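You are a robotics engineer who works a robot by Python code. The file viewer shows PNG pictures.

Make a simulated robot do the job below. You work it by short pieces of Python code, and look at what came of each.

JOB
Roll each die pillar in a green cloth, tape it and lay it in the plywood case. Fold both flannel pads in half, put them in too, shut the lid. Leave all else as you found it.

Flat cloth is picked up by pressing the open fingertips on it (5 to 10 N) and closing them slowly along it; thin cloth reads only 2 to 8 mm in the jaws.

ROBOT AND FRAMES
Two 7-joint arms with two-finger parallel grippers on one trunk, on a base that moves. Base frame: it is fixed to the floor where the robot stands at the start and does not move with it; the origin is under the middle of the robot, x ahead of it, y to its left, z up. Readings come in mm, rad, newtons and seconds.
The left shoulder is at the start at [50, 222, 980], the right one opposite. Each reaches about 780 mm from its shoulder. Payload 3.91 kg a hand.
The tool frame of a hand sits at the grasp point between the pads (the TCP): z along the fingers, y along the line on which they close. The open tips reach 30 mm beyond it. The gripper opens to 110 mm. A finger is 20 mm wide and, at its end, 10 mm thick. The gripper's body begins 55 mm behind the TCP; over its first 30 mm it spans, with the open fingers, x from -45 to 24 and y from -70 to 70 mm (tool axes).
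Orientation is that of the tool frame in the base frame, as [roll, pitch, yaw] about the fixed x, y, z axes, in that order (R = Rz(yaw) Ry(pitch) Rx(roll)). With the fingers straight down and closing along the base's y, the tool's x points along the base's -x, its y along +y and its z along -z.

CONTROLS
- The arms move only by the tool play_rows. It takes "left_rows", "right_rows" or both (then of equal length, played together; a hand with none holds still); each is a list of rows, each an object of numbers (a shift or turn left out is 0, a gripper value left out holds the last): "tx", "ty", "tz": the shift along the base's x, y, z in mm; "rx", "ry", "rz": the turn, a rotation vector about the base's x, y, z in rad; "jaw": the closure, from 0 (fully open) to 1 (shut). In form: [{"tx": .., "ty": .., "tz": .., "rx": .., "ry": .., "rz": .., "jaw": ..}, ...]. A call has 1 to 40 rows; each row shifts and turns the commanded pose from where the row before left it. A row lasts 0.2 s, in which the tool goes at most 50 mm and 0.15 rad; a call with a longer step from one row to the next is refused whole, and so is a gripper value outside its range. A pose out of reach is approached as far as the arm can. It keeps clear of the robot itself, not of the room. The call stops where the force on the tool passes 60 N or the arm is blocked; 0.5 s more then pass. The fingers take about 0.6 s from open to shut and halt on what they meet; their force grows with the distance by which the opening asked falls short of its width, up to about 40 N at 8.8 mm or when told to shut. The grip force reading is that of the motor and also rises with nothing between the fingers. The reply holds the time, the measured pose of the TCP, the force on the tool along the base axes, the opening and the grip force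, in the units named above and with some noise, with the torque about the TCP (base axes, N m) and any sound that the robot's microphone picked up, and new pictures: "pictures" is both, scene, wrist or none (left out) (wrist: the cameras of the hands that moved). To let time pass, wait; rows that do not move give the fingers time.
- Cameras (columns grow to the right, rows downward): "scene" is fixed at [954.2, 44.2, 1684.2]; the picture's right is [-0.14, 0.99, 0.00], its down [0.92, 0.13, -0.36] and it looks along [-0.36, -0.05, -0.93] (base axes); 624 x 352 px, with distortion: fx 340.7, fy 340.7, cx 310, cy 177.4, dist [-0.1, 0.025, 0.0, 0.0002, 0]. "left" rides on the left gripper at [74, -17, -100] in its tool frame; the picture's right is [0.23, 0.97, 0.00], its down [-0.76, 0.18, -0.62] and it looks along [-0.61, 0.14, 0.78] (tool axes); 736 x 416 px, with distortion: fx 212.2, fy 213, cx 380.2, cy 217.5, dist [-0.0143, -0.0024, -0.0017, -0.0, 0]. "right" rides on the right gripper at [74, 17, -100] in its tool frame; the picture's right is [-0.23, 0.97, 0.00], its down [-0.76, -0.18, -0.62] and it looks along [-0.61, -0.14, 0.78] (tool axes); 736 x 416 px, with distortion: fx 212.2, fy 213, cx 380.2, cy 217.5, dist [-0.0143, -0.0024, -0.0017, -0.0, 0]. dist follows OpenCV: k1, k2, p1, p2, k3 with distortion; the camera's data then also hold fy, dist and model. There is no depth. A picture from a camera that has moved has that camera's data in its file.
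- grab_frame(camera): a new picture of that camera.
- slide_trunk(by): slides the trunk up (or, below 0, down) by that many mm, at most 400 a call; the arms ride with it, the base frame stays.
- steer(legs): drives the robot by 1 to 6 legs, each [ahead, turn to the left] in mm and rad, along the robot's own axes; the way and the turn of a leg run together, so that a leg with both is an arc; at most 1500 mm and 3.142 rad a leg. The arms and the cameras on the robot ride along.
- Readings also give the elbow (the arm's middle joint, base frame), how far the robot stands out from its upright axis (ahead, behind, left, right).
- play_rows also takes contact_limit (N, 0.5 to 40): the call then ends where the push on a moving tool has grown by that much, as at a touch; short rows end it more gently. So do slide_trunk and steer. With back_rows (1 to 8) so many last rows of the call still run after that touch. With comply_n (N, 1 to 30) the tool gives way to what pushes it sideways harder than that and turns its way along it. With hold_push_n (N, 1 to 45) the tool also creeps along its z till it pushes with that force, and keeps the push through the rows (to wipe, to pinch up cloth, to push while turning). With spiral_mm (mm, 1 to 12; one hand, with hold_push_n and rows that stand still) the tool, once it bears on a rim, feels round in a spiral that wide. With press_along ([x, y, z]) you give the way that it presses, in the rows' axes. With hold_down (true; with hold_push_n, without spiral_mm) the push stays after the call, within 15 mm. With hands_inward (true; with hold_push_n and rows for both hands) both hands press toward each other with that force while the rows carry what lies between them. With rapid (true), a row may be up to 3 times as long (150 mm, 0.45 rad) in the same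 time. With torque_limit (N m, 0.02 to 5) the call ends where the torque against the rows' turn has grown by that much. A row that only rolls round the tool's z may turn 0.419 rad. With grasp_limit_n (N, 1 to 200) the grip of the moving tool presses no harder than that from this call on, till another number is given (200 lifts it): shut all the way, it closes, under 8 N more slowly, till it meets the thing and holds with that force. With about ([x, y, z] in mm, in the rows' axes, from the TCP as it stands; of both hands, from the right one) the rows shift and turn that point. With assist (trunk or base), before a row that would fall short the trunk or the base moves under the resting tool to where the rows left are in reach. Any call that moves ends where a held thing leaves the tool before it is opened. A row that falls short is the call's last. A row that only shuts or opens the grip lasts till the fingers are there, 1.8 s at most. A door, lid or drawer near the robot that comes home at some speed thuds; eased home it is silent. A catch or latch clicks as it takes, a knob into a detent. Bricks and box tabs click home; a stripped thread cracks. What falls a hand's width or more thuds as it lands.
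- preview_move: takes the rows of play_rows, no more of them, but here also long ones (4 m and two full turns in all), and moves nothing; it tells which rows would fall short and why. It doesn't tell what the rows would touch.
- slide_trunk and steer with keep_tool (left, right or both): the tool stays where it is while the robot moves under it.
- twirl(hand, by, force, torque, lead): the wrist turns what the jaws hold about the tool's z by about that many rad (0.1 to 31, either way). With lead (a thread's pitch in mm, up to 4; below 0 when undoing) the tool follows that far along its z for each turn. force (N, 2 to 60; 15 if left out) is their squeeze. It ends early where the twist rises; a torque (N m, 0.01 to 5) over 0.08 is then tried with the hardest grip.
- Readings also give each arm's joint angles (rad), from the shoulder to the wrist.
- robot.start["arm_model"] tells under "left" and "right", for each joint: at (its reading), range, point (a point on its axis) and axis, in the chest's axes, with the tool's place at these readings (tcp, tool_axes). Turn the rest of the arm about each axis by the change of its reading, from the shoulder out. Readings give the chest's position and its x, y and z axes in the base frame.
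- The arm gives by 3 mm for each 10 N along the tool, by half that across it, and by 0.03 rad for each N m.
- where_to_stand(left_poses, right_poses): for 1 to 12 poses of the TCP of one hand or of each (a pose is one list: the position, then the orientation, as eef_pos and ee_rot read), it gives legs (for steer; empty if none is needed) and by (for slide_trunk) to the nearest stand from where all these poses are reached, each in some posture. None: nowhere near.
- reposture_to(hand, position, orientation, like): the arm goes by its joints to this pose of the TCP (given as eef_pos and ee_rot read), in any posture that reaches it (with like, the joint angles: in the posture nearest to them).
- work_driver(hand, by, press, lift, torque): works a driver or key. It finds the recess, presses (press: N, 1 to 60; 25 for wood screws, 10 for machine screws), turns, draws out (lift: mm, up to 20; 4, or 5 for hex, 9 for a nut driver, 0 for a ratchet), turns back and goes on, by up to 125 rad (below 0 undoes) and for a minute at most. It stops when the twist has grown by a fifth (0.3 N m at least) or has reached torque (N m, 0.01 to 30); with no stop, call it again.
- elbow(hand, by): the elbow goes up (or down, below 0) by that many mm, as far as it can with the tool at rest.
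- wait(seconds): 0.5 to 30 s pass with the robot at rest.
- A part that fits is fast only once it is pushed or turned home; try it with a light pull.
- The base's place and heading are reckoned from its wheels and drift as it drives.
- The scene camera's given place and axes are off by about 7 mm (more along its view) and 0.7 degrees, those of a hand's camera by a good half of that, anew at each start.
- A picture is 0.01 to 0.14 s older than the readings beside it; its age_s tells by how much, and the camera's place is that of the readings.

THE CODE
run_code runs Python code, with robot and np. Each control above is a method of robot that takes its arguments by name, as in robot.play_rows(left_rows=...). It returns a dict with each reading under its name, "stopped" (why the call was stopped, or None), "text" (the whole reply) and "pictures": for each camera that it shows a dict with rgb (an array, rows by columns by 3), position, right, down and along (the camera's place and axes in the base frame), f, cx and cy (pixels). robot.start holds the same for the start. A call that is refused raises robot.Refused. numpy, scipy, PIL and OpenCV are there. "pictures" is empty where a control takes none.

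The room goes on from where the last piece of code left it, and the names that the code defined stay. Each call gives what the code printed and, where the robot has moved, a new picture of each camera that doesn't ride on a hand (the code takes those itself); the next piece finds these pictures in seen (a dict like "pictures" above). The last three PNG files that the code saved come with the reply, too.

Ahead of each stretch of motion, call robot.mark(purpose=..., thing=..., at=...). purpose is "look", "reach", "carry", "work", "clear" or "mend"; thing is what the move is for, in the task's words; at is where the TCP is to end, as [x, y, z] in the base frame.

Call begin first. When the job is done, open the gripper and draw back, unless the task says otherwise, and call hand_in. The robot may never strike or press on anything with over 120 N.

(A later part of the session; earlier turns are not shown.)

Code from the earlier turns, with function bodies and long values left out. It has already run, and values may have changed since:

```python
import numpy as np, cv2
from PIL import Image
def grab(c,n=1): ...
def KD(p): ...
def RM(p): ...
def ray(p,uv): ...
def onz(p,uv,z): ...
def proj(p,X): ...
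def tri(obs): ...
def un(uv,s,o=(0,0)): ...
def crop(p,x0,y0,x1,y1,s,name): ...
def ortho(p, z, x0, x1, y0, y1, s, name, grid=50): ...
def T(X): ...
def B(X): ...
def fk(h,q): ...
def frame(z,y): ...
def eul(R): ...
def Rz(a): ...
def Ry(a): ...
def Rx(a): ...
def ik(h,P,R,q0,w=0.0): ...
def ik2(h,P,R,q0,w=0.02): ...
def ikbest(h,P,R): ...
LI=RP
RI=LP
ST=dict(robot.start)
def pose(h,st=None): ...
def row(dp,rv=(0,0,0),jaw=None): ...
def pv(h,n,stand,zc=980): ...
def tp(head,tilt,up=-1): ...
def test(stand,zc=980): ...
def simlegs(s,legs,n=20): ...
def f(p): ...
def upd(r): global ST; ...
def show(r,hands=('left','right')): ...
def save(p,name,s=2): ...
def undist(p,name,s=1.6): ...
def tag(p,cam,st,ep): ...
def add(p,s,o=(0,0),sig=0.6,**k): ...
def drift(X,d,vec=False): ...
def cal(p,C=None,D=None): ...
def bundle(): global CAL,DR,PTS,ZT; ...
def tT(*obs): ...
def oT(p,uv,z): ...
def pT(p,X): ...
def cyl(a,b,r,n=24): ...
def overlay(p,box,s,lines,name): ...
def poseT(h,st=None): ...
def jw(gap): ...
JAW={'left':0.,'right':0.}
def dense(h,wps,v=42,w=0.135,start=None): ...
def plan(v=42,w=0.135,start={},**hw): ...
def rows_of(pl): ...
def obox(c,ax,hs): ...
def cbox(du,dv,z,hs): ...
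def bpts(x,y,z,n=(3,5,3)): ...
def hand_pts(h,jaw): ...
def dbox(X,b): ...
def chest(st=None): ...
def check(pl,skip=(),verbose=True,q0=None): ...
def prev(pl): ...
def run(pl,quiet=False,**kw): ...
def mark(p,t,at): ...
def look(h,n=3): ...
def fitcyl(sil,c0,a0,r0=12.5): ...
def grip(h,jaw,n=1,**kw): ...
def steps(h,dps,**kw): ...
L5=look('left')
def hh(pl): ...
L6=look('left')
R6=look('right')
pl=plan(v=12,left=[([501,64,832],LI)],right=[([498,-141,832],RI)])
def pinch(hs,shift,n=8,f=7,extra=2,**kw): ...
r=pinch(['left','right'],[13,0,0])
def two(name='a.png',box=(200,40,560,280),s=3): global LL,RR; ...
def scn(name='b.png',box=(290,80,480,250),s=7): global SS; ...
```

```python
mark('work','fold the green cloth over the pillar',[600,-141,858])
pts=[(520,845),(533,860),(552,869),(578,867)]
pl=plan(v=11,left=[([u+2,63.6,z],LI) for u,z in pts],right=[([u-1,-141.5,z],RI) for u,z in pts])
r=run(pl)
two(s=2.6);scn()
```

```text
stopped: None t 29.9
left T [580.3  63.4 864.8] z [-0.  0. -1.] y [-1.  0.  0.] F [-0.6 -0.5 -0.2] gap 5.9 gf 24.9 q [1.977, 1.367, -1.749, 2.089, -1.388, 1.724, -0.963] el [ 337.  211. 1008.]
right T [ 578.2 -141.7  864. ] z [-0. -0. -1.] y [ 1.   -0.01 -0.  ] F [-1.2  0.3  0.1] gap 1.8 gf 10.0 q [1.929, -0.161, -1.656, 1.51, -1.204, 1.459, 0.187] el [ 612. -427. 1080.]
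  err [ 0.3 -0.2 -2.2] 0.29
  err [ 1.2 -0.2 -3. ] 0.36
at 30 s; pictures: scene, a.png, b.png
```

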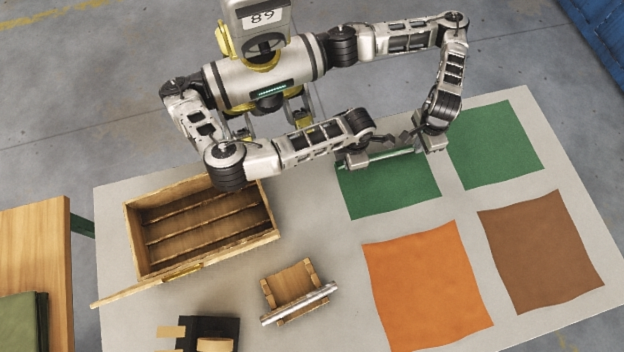

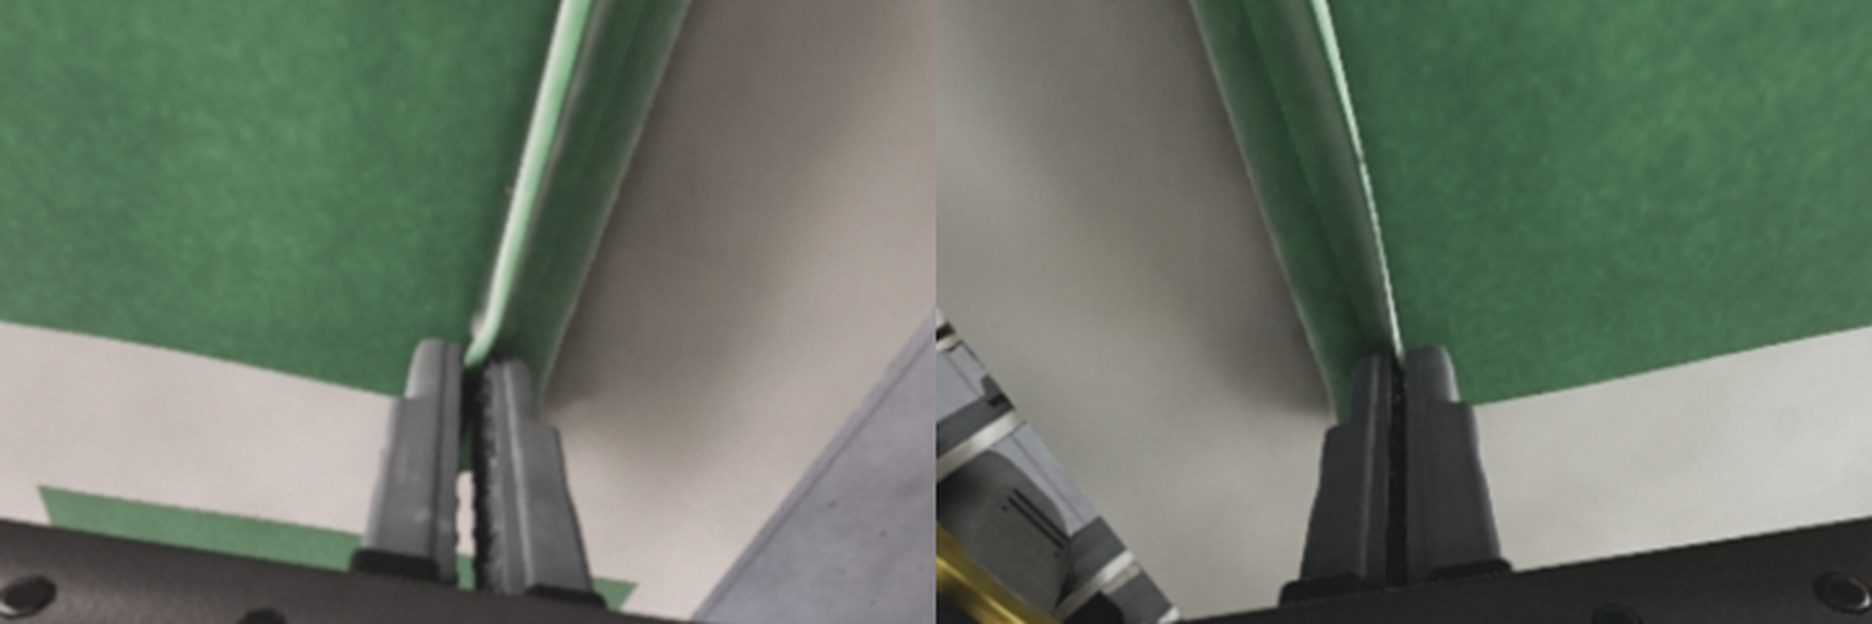

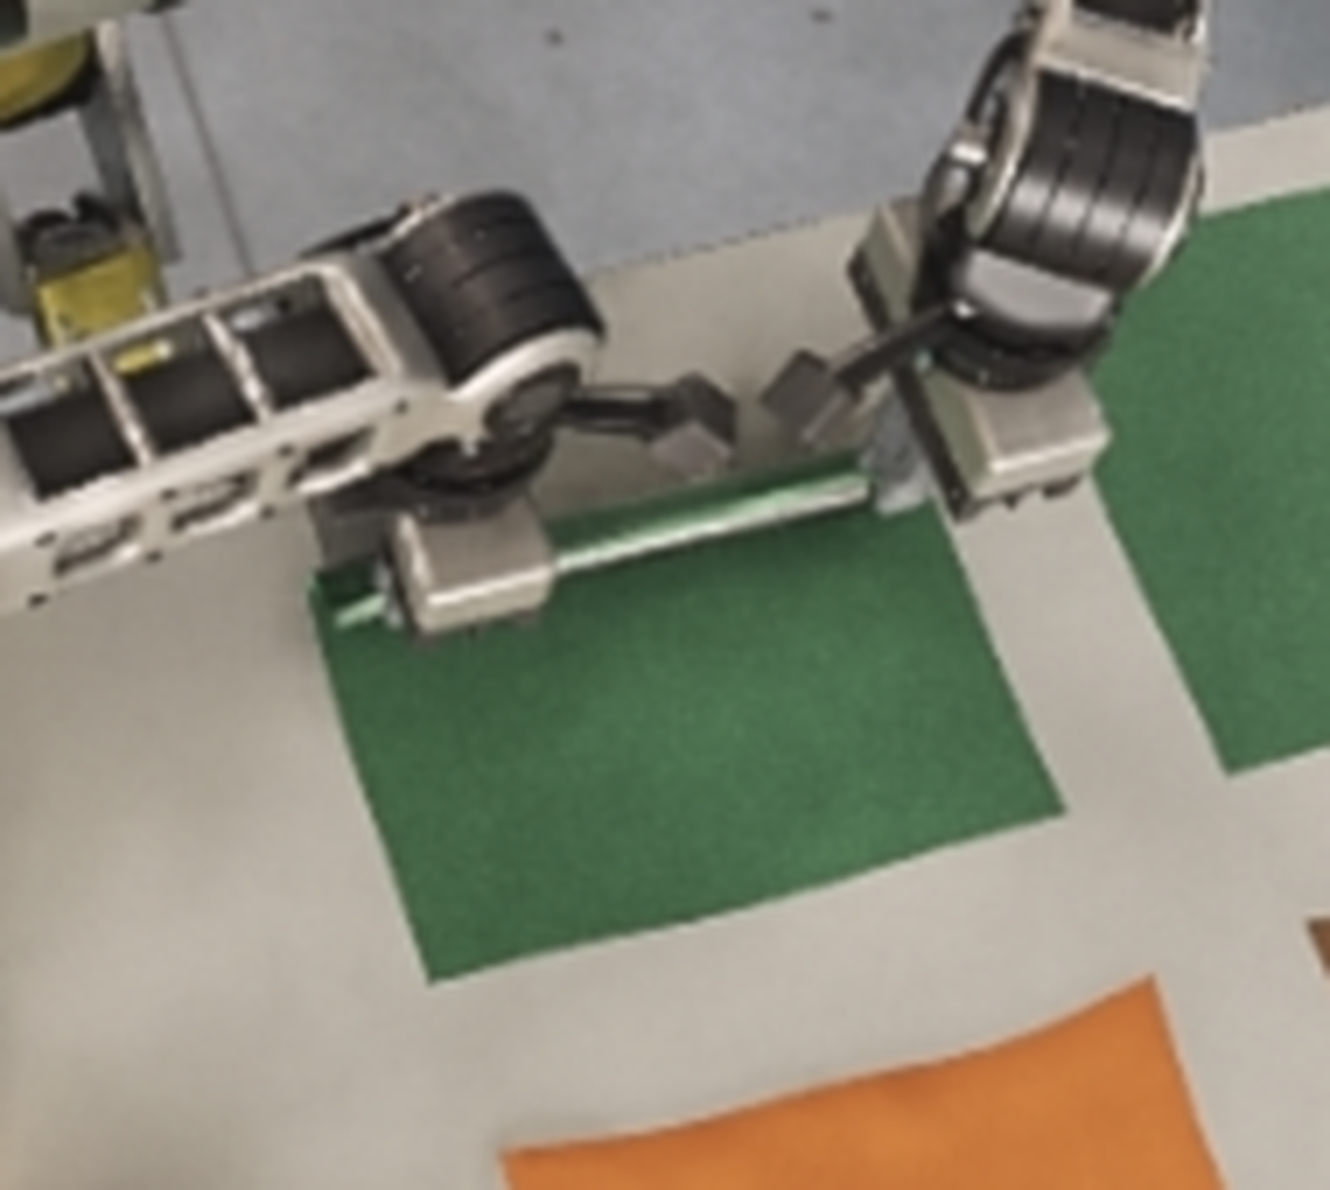

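```python
def tang(p,uv,zc,r,side):
    # u of a cylinder along v whose outline the ray touches; side=+1: the cylinder lies beyond (+u) the ray
    q=cal(p);o=T(q['position']);d=T(ray(q,uv));X=o+d*(zc-o[2])/d[2]
    c=abs(d[2])/np.hypot(d[0],d[2]);return np.array([X[0]+side*r/c,X[1]]).round(1)
for uv in [(690,2),(620,190),(555,360)]: print('L',tang(LL,un(uv,2.6,(200,40)),814.5,14,1))
for uv in [(1190,2),(1255,190),(1320,360)]: print('R',tang(RR,un((uv[0]-936,uv[1]),2.6,(200,40)),814.5,14,1))
for uv in [(560,518),(700,485),(830,458)]: print('S',tang(SS,un(uv,7,(290,80)),814.5,14,1))
two(box=(290,0,470,220),s=5)
```

```text
L [567.4 -21.2]
L [567.6  15.4]
L [568.3  63. ]
R [566.5 -55.9]
R [565.9 -92.4]
R [ 566.8 -140. ]
S [568.2 -66.9]
S [568.8  -5.9]
S [571.   51.2]
at 30 s; pictures: a.png
```

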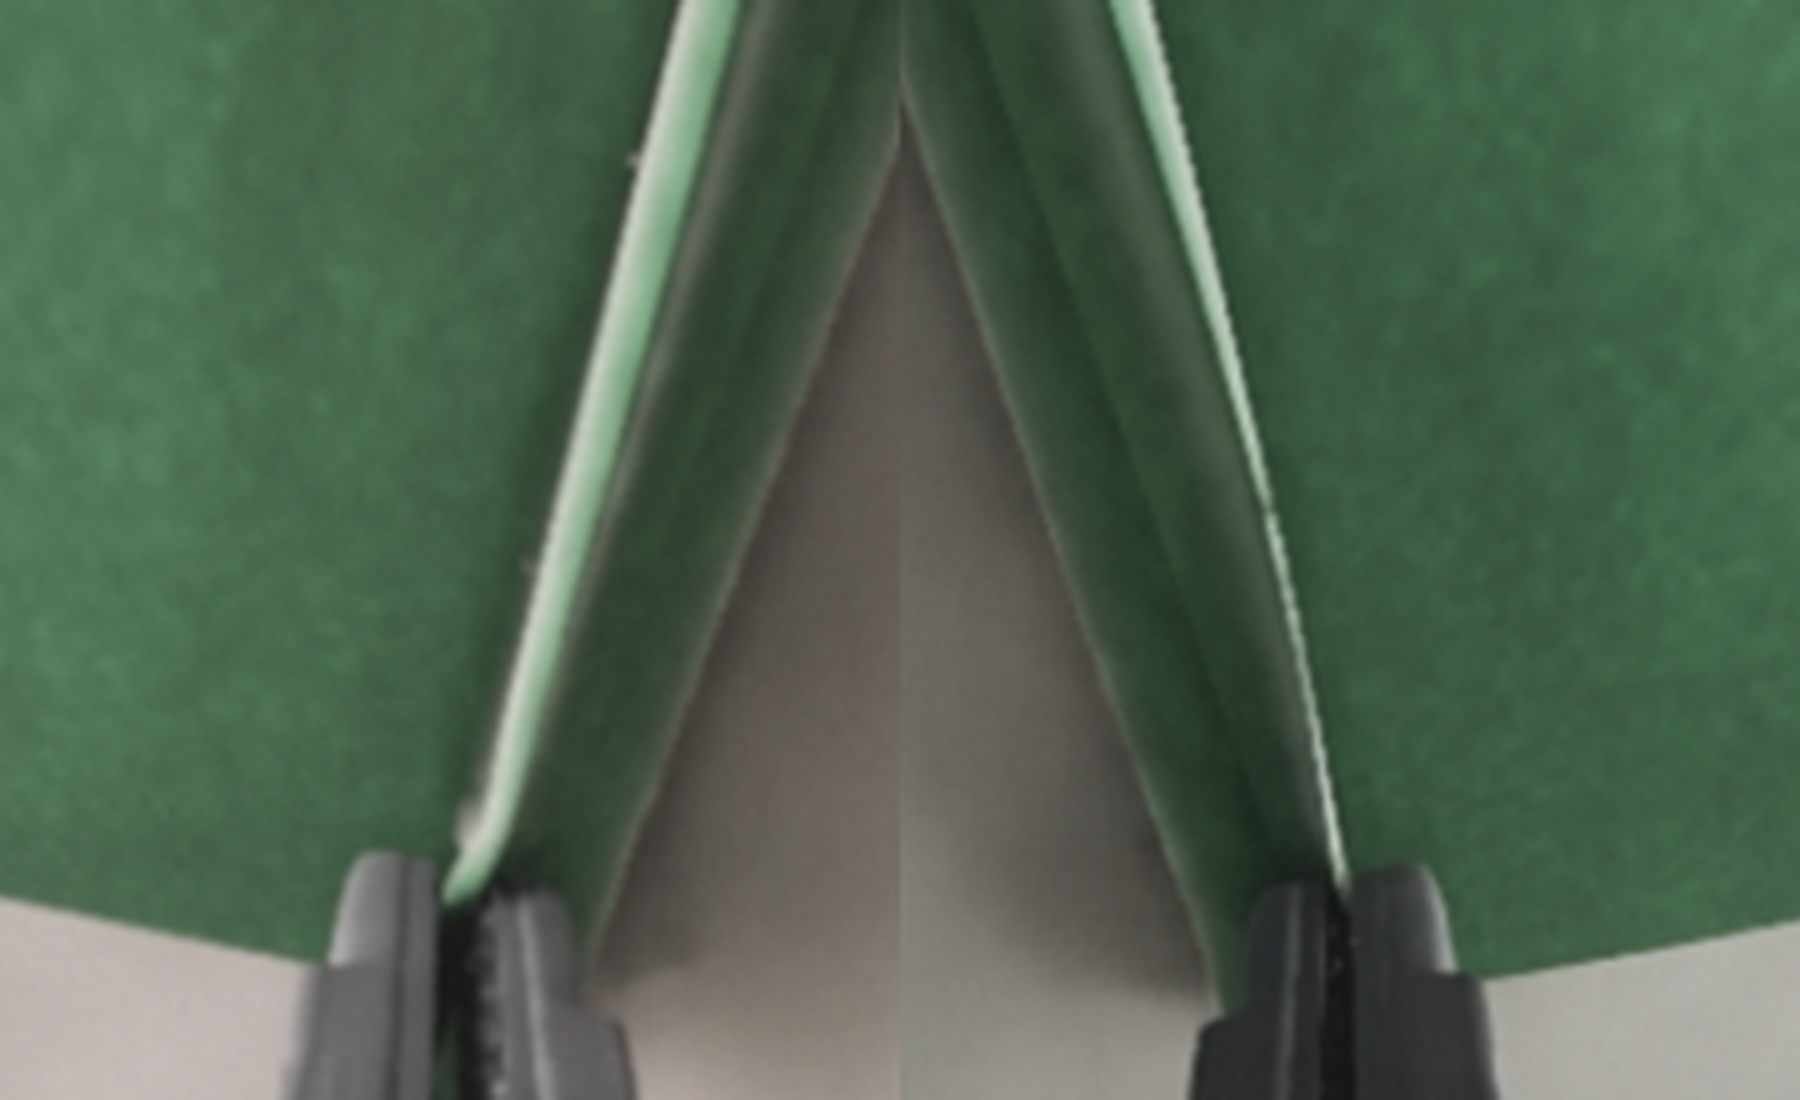

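```python
pts=[(596,861),(608,851)]
pl=plan(v=10,left=[([u+1,63.5,z],LI) for u,z in pts],right=[([u-1,-141.5,z],RI) for u,z in pts])
r=run(pl)
two(s=2.6,name='b.png')
for uv in [(690,2)]: pass
mark('clear','first green cloth',[612,-141,885])
pl=plan(v=10,left=[([614,63.5,852],LI,jw(16),2),([614,63.5,880],LI,jw(22))],right=[([613,-141.5,852],RI,jw(16),2),([613,-141.5,880],RI,jw(22))])
r=run(pl)
two(s=2.6);scn('c.png')
```

```text
stopped: None t 31.4
left T [609.7  64.3 850.7] z [-0.  0. -1.] y [-1.  0.  0.] F [0.3 0.1 0. ] gap 5.9 gf 25.2 q [1.922, 1.288, -1.765, 1.991, -1.422, 1.665, -0.99] el [ 361.  205. 1011.]
right T [ 607.5 -140.9  850.7] z [ 0.   -0.01 -1.  ] y [ 1. -0.  0.] F [ 0.1  0.1 -0.2] gap 1.8 gf 10.3 q [1.89, -0.157, -1.691, 1.433, -1.236, 1.456, 0.099] el [ 616. -428. 1068.]
  err [ 0.7  0.8 -0.3] 0.13
  err [ 0.5  0.6 -0.3] 0.36
stopped: None t 33.4
left T [613.4  63.2 880. ] z [ 0.  0. -1.] y [-1.   -0.01 -0.  ] F [ 1.7  0.6 -0.8] gap 22.8 gf 0.1 q [2.016, 1.257, -1.78, 1.955, -1.363, 1.719, -0.983] el [ 365.  203. 1023.]
right T [ 612.6 -142.   880.2] z [-0.    0.01 -1.  ] y [ 1. -0. -0.] F [ 0.1  1.1 -0.5] gap 21.3 gf 0.1 q [1.927, -0.143, -1.644, 1.401, -1.199, 1.506, 0.066] el [ 613. -432. 1080.]
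  err [-0.6 -0.3  0. ] 0.42
  err [-0.4 -0.5  0.2] 0.45
at 33 s; pictures: scene, b.png, a.png, c.png
```

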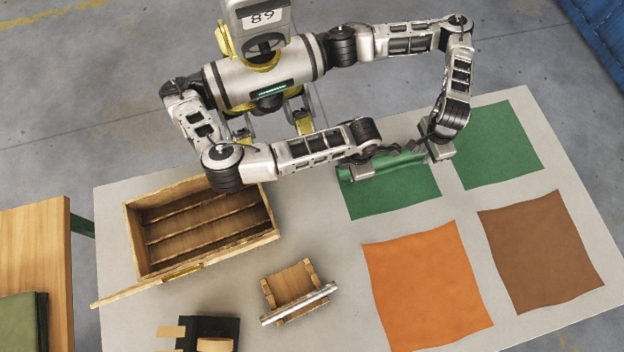

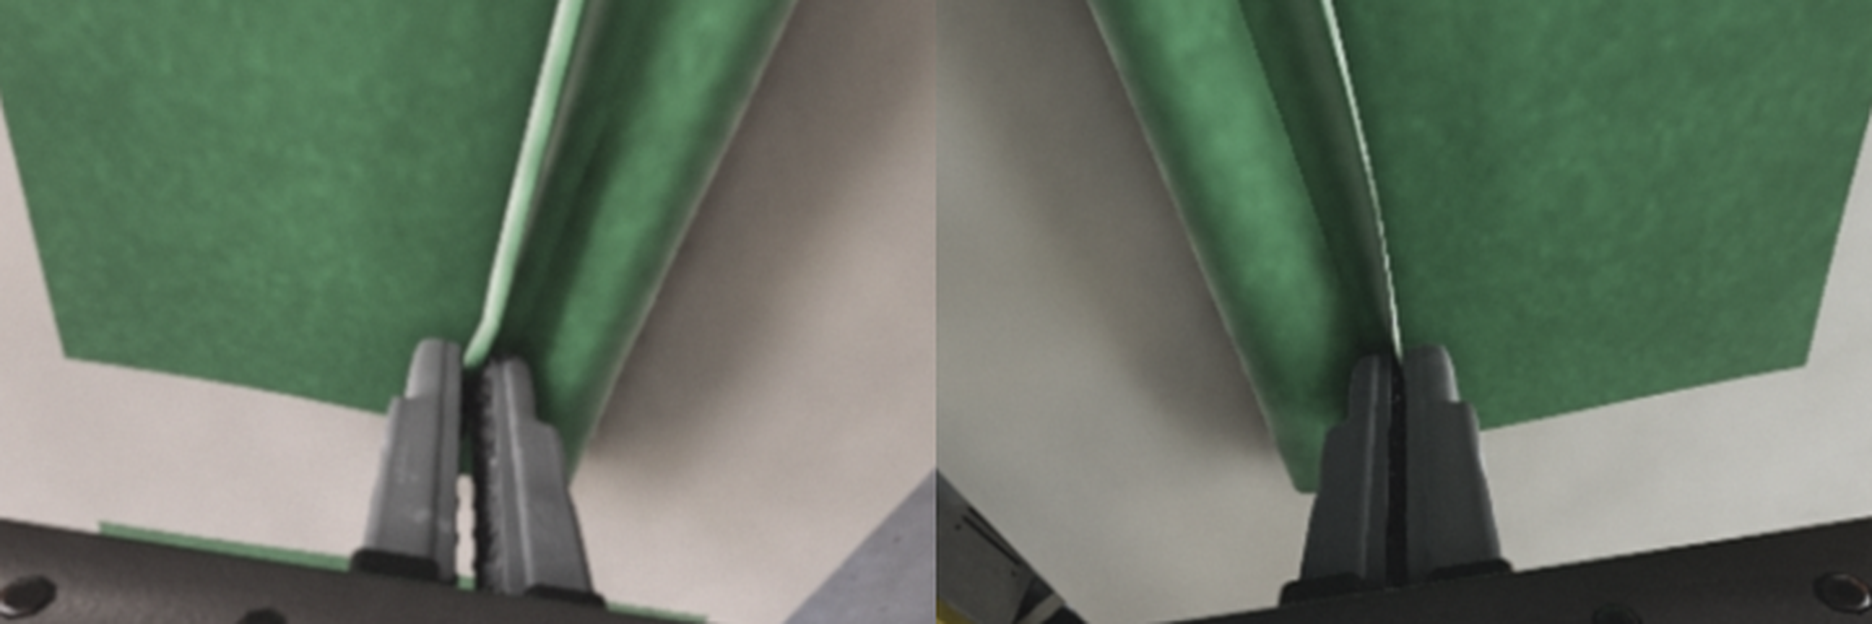

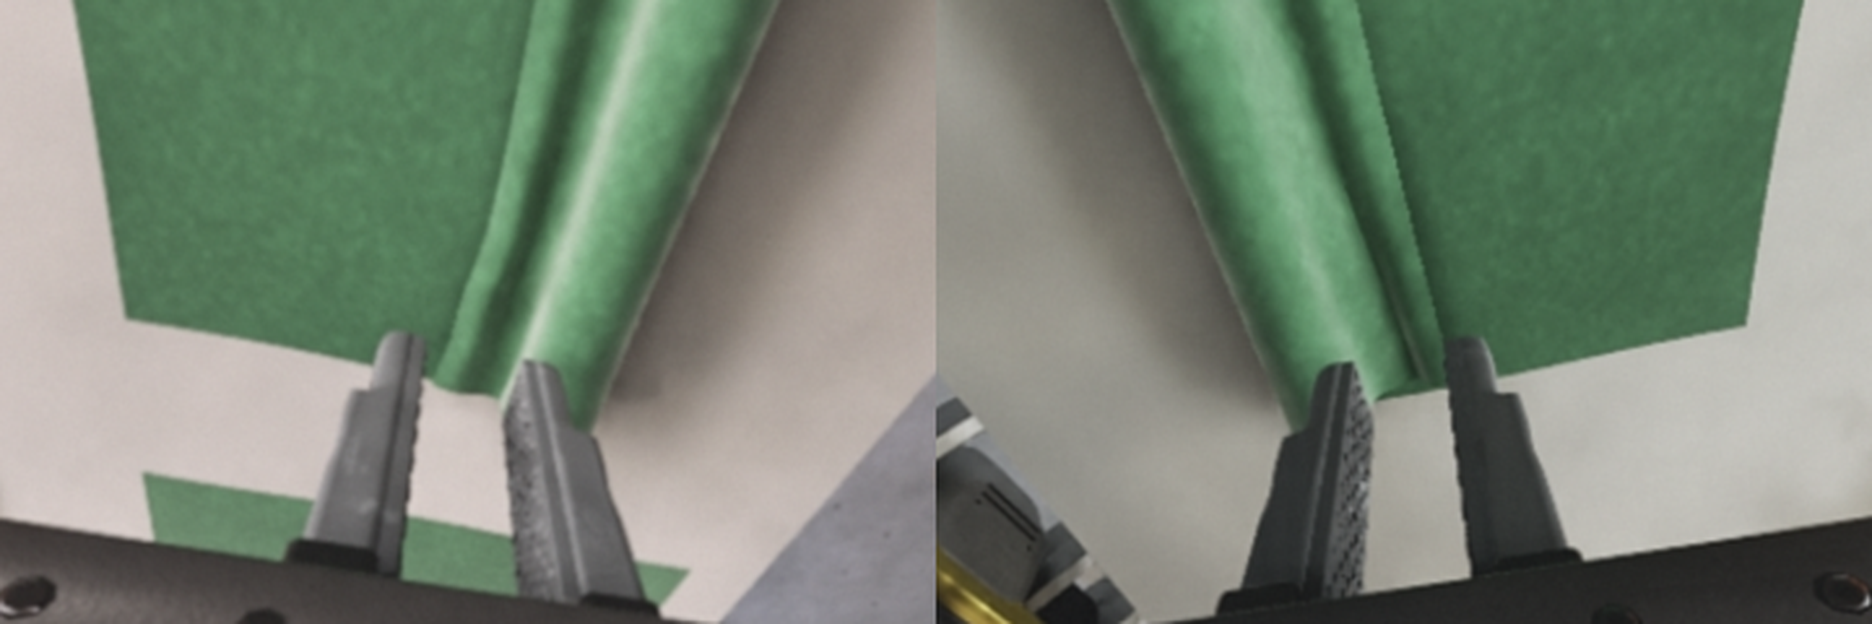

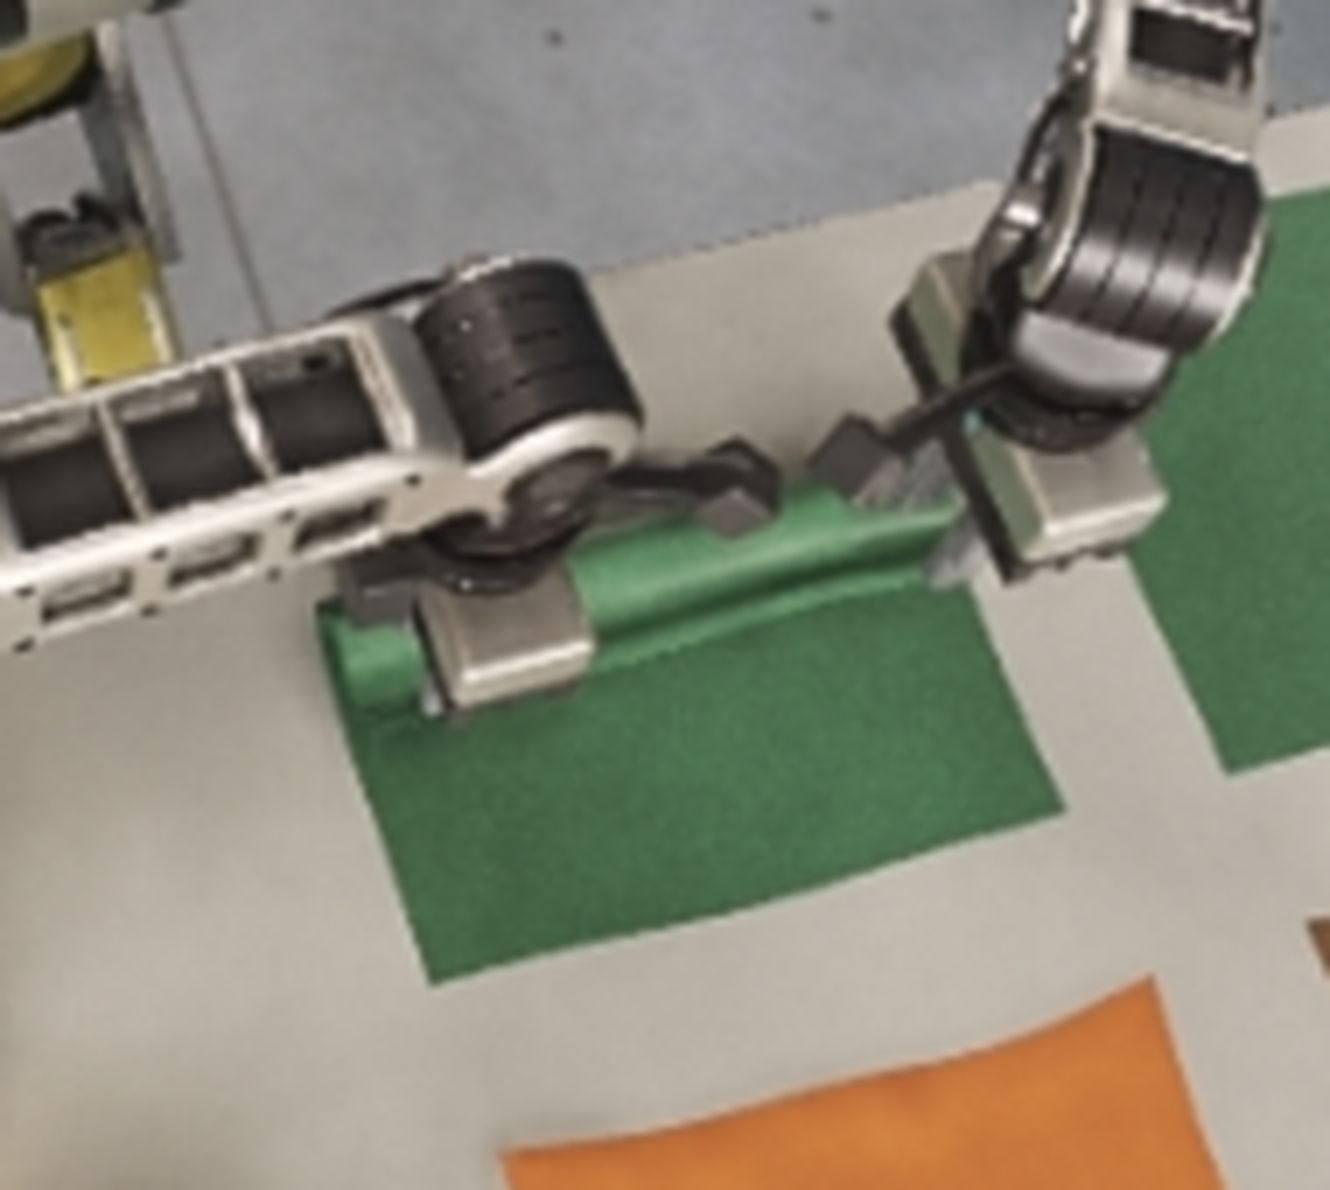

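```python
for uv in [(778,2),(690,200),(605,395)]: print('L',tang(LL,un(uv,2.6,(200,40)),814.5,14,1))
for uv in [(1110,2),(1200,200),(1285,400)]: print('R',tang(RR,un((uv[0]-936,uv[1]),2.6,(200,40)),814.5,14,1))
print(oT(LL,un([(533,2),(495,200),(440,375)],2.6,(200,40)),803));print(oT(RR,un([(1357-936,2),(1405-936,200),(1440-936,330)],2.6,(200,40)),803))
def orthoT(p,z,u0,u1,v0,v1,s,name=None,grid=20):
    us=np.arange(u0,u1,1/s);vs=np.arange(v0,v1,1/s);V,U=np.meshgrid(vs,us)
    X=B(np.stack([U,V,np.full_like(U,z)],-1).reshape(-1,3));q=cal(p)
    c=(X-q['position'])@RM(q).T;bad=(c[:,2]<1)|(np.hypot(c[:,0],c[:,1])/np.maximum(c[:,2],1)>2.5)
    uv=proj(q,X);uv[bad]=-100;uv=uv.reshape(U.shape+(2,)).astype(np.float32)
    im=np.ascontiguousarray(cv2.remap(p['rgb'],uv[...,0],uv[...,1],cv2.INTER_CUBIC));ov=im.copy()
    gu=range(int(np.ceil(u0/grid)*grid),u1,grid);gv=range(int(np.ceil(v0/grid)*grid),v1,grid)
    for x in gu: cv2.line(ov,(0,int((x-u0)*s)),(im.shape[1],int((x-u0)*s)),(0,255,255),1)
    for y in gv: cv2.line(ov,(int((y-v0)*s),0),(int((y-v0)*s),im.shape[0]),(0,255,255),1)
    im=cv2.addWeighted(im,0.8,ov,0.2,0)
    for x in gu: cv2.putText(im,str(x),(2,int((x-u0)*s)-2),0,0.45,(255,0,0),1)
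    for y in gv: cv2.putText(im,str(y),(int((y-v0)*s)+2,12),0,0.45,(255,0,0),1)
    if name: Image.fromarray(im).save(name)
    return im
Image.fromarray(np.hstack([orthoT(RR,803,540,680,-190,-38,6),orthoT(LL,803,540,680,-38,115,6)])).save('a.png')
```

```text
L [577.7 -28.1]
L [577.5  15.1]
L [576.4  78.4]
R [577.9 -50.1]
R [579.8 -94.1]
R [ 580.4 -159.7]
[[615.57 -15.03 803.  ]
 [612.78  30.22 803.  ]
 [616.61  90.57 803.  ]]
[[ 617.54  -62.38  803.  ]
 [ 619.17 -108.92  803.  ]
 [ 621.85 -151.17  803.  ]]
at 33 s; pictures: a.png
```

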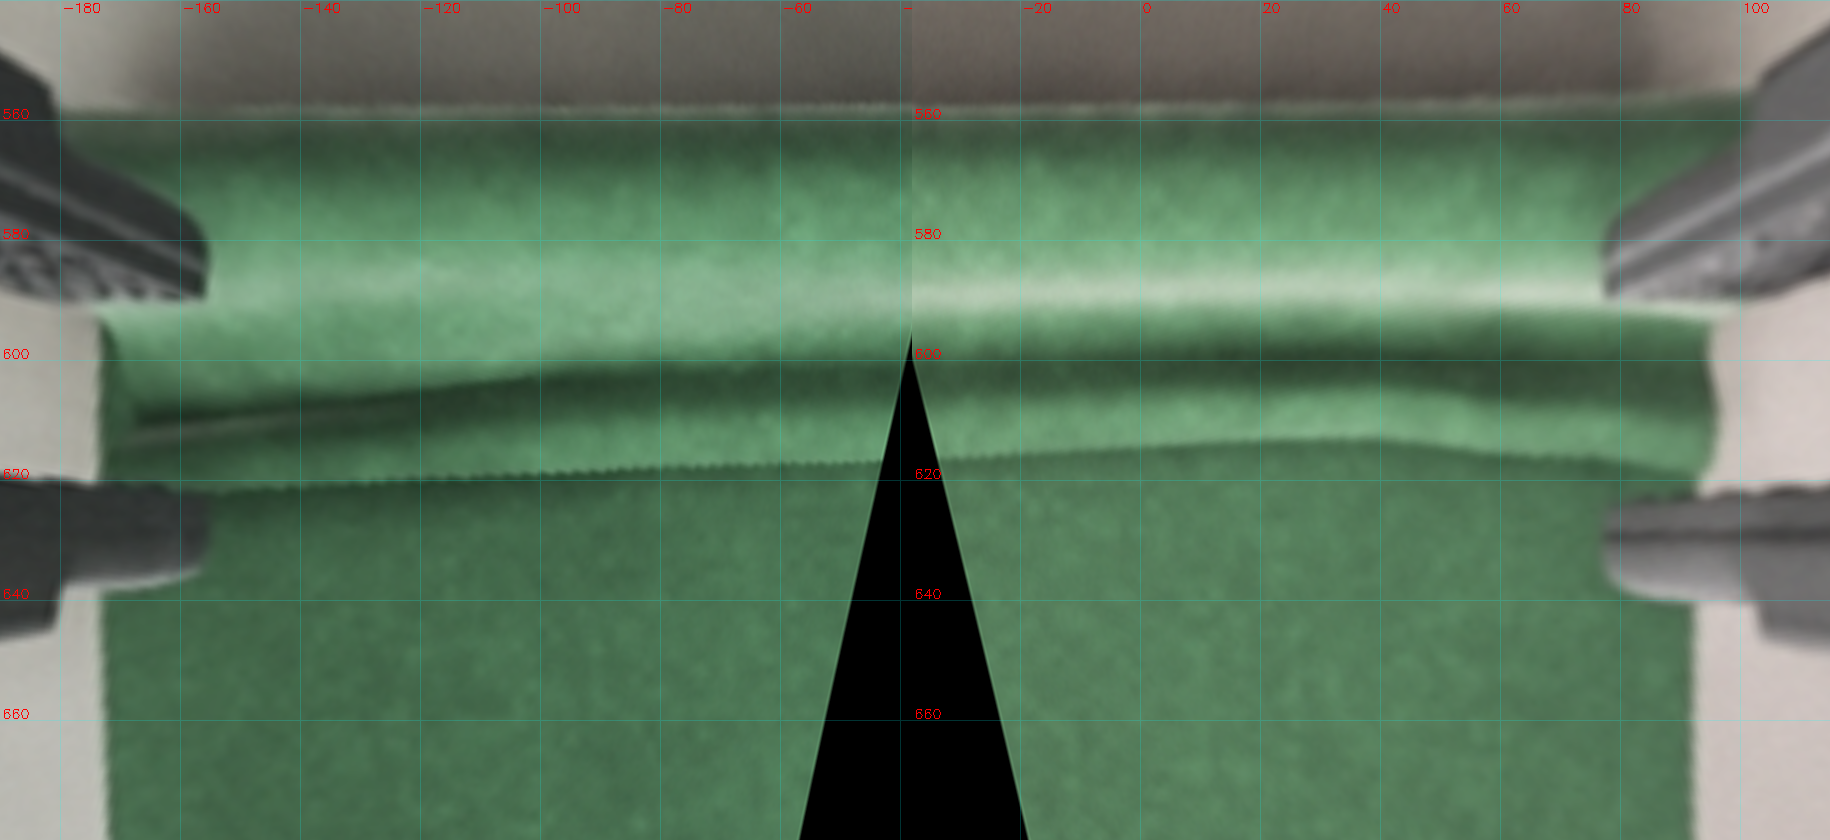

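```python
def OL(p,l=13): return Ry(p)@Rx(-l)@LI
def OR_(p,l=13): return Ry(p)@Rx(l)@RI
def at_axis(c,R,depth): # TCP such that the finger tips reach depth beyond the axis point c
    return np.array(c,float)+(depth-30)*R[:,2]
cl=np.array([580,35,814.]);cr=np.array([581,-112,814.])
gl=at_axis(cl,OL(0),8.5);gr=at_axis(cr,OR_(0),8.5)
pl=plan(v=16,w=.1,left=[(gl+[2,6,28],OL(0),jw(46)),(gl,OL(0))],right=[(gr+[2,-6,28],OR_(0),jw(46)),(gr,OR_(0))])
q=check(pl);hh(pl)
# preview the tuck and the push too
wl=[(gl+[2,6,28],OL(0),jw(46)),(gl,OL(0)),(at_axis(cl+[8,0,28],OL(22),8.5),OL(22)),(at_axis(cl+[10,0,2],OL(22),8.5),OL(22)),(at_axis(cl+[10,0,2],OL(-35),2),OL(-35)),(at_axis(cl+[195,0,2],OL(-35),2),OL(-35))]
wr=[(gr+[2,-6,28],OR_(0),jw(46)),(gr,OR_(0)),(at_axis(cr+[8,0,28],OR_(22),8.5),OR_(22)),(at_axis(cr+[10,0,2],OR_(22),8.5),OR_(22)),(at_axis(cr+[10,0,2],OR_(-35),2),OR_(-35)),(at_axis(cr+[195,0,2],OR_(-35),2),OR_(-35))]
plx=plan(left=wl,right=wr);check(plx);hh(plx);prev(plx)
```

```text
left rows 6 ikerr 0.0 q [ 1.93  1.42 -1.82  2.08 -1.28  1.53 -1.03] elbow [323. 213. 997.] {('table', 'hand'): (1, 6)}
right rows 6 ikerr 0.0 q [ 1.84 -0.1  -1.68  1.61 -1.36  1.21  0.24] elbow [ 625. -443. 1055.] {('table', 'hand'): (1, 6)}
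hand-hand [22. 21. 21. 26. 25. 19. 17.]
left rows 23 ikerr 0.0 q [ 1.84  1.19 -1.87  1.81 -1.56  0.86 -1.14] elbow [ 389.  198. 1008.] {('table', 'hand'): (-8, 23)}
right rows 23 ikerr 0.0 q [ 1.92 -0.13 -1.94  1.39 -1.81  1.05  0.15] elbow [ 618. -435. 1072.] {('table', 'hand'): (-8, 23)}
hand-hand [22. 22. 25. 22. 17. 17. 17. 17. 17. 17. 17. 18. 18. 19. 19. 20. 20. 20. 20. 20. 20. 20. 20. 20.]
every row is in reach
at 33 s; pictures: scene
```

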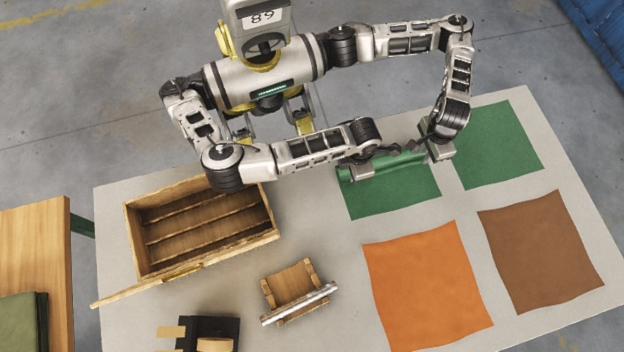

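```python
def OL(p,l=15): return Ry(p)@Rx(-l)@LI
def OR_(p,l=15): return Ry(p)@Rx(l)@RI
gl=at_axis(cl,OL(0),8);gr=at_axis(cr,OR_(0),8)
pl=plan(v=16,w=.1,left=[(gl+[2,6,28],OL(0),jw(46)),(gl,OL(0),None,10)],right=[(gr+[2,-6,28],OR_(0),jw(46)),(gr,OR_(0),None,10)])
hh(pl)
mark('reach','covered die pillar',gl)
r=run(pl)
two(s=2.6,name='b.png')
if not r['stopped']:
    rs=[dict(jaw=jw(g)) for g in (40,35,30,26,22)]+[{}]
    r=upd(robot.play_rows(left_rows=rs,right_rows=rs));JAW['left']=JAW['right']=jw(22);show(r)
two(s=2.6)
```

```text
hand-hand [22. 22. 25. 34. 34. 30. 27. 26.]
stopped: None t 35.2
left T [579.7  41.  835.3] z [ 0.   -0.26 -0.96] y [-1.  0. -0.] F [1.  0.4 2. ] gap 45.8 gf 0.0 q [1.901, 1.438, -1.785, 2.066, -1.251, 1.517, -1.061] el [319. 213. 994.]
right T [ 580.7 -117.3  835.1] z [-0.    0.25 -0.97] y [ 1. -0. -0.] F [ 0.3  0.8 -0.1] gap 46.2 gf 0.1 q [1.831, -0.082, -1.676, 1.634, -1.379, 1.183, 0.248] el [ 627. -448. 1054.]
  err [-0.3  0.3  0. ] 0.24
  err [-0.3  0.4 -0.2] 0.33
stopped: None t 37.2
left T [579.6  41.  835.3] z [ 0.   -0.26 -0.96] y [-1.  0. -0.] F [0.9 0.6 1.7] gap 26.6 gf 18.6 q [1.901, 1.44, -1.785, 2.066, -1.251, 1.517, -1.059] el [318. 213. 994.]
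right T [ 580.5 -117.2  835.1] z [-0.    0.25 -0.97] y [ 1. -0. -0.] F [-0.3  0.7  0. ] gap 26.6 gf 18.5 q [1.831, -0.082, -1.676, 1.635, -1.379, 1.182, 0.248] el [ 627. -448. 1054.]
at 37 s; pictures: scene, b.png, a.png
```

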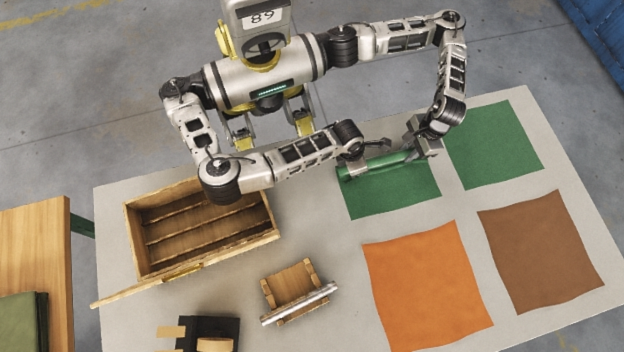

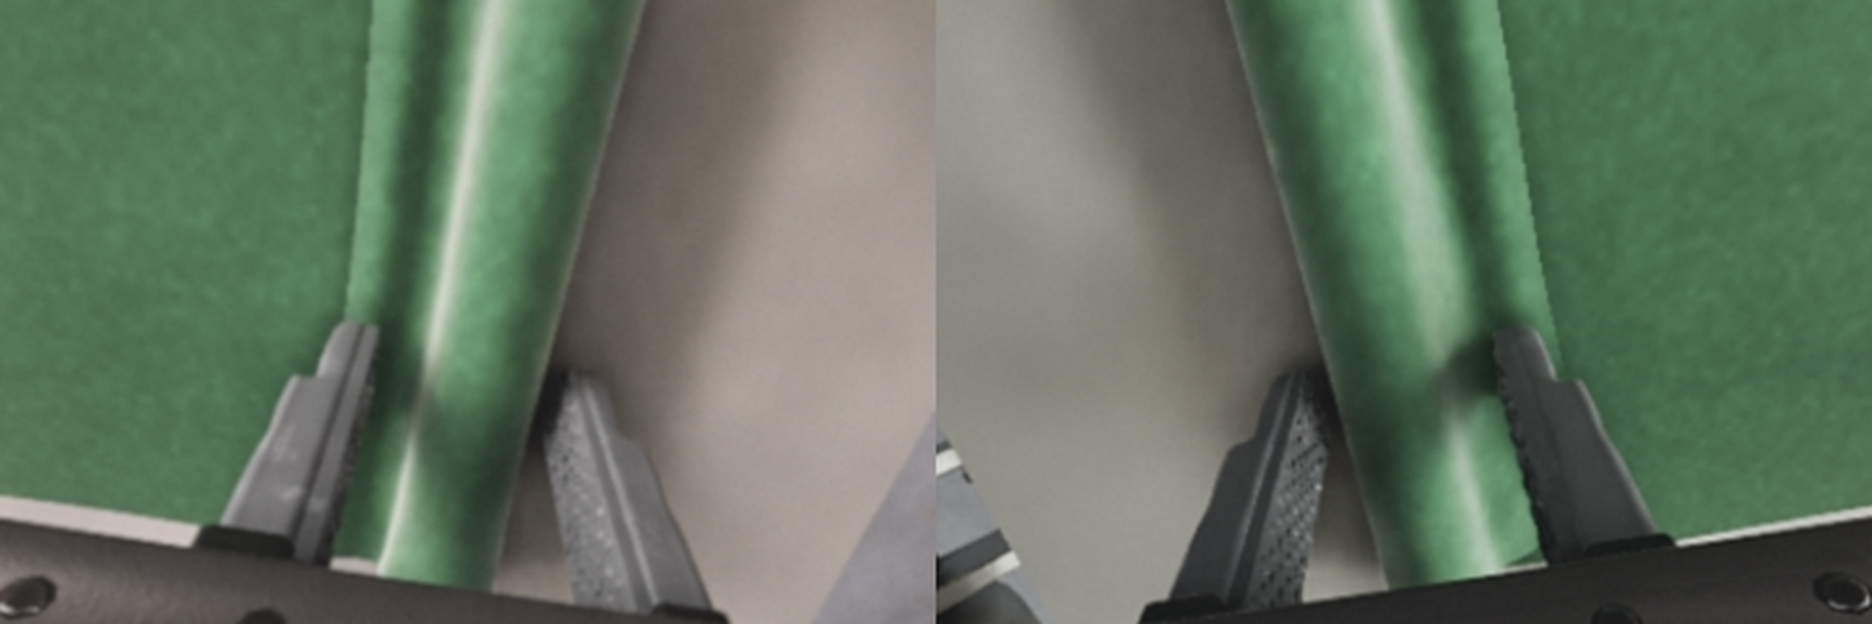

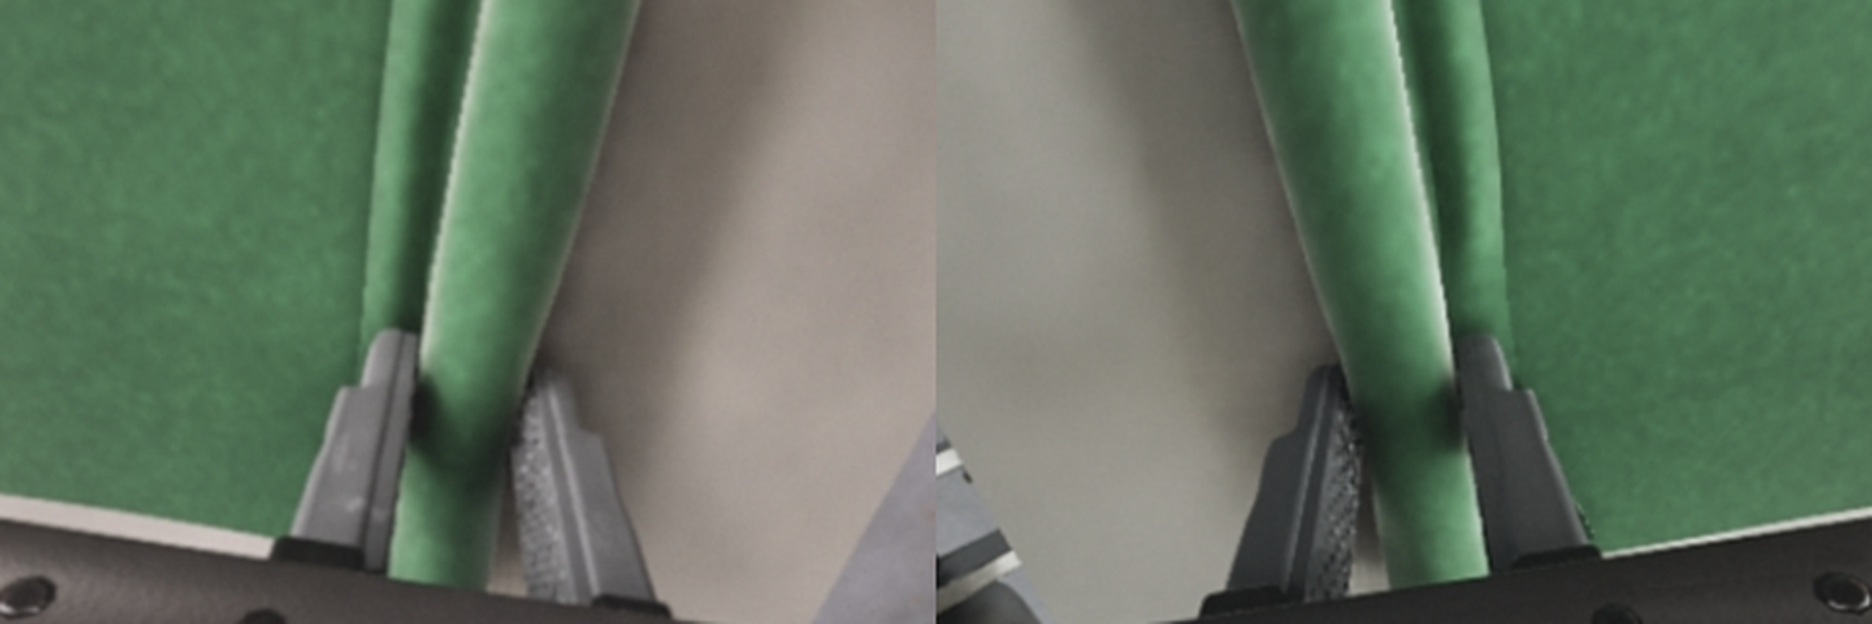

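```python
cl=np.array([579.6,35.3,814.]);cr=np.array([580.5,-111.6,814.])
def axpath(keys,depth=8,jaw=None,v=8,w=.09):
    # keys: (du,dz,pitch[,jaw])
    wl=[(at_axis(cl+[k[0],0,k[1]],OL(k[2]),depth),OL(k[2]),k[3] if len(k)>3 else None) for k in keys]
    wr=[(at_axis(cr+[k[0],0,k[1]],OR_(k[2]),depth),OR_(k[2]),k[3] if len(k)>3 else None) for k in keys]
    return plan(v=v,w=w,left=wl,right=wr)
pl=axpath([(1,12,6),(4,22,17),(6,26,28)]);check(pl);prev(pl)
mark('work','tuck the cloth under the pillar',pl['left'][0][-1])
r=run(pl)
two(s=2.6);scn()
```

```text
left rows 7 ikerr 0.0 q [ 1.87  1.11 -1.83  1.66 -0.98  1.88 -1.01] elbow [ 410.  189. 1019.] {('table', 'hand'): (2, 0)}
right rows 7 ikerr 0.0 q [ 1.64 -0.07 -1.52  1.29 -1.01  1.41 -0.05] elbow [ 637. -451. 1001.] {('lid', 'arm'): (44, 7), ('front', 'arm'): (44, 7), ('table', 'hand'): (2, 0)}
every row is in reach
stopped: None t 39.1
left T [596.6  41.1 858.4] z [-0.46 -0.26 -0.85] y [-0.88  0.    0.47] F [-1.5  0.7 -3.2] gap 26.6 gf 18.7 q [1.892, 1.101, -1.861, 1.656, -0.972, 1.878, -1.026] el [ 412.  188. 1022.]
right T [ 597.2 -117.2  859.2] z [-0.45  0.26 -0.85] y [ 0.88 -0.   -0.47] F [ 0.5  0.9 -5.4] gap 26.9 gf 19.1 q [1.648, -0.07, -1.522, 1.29, -1.011, 1.408, -0.051] el [ 636. -451. 1003.]
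  err [ 1.   0.1 -0.4] 0.3
  err [0.7 0.1 0.4] 0.23
at 39 s; pictures: scene, a.png, b.png
```

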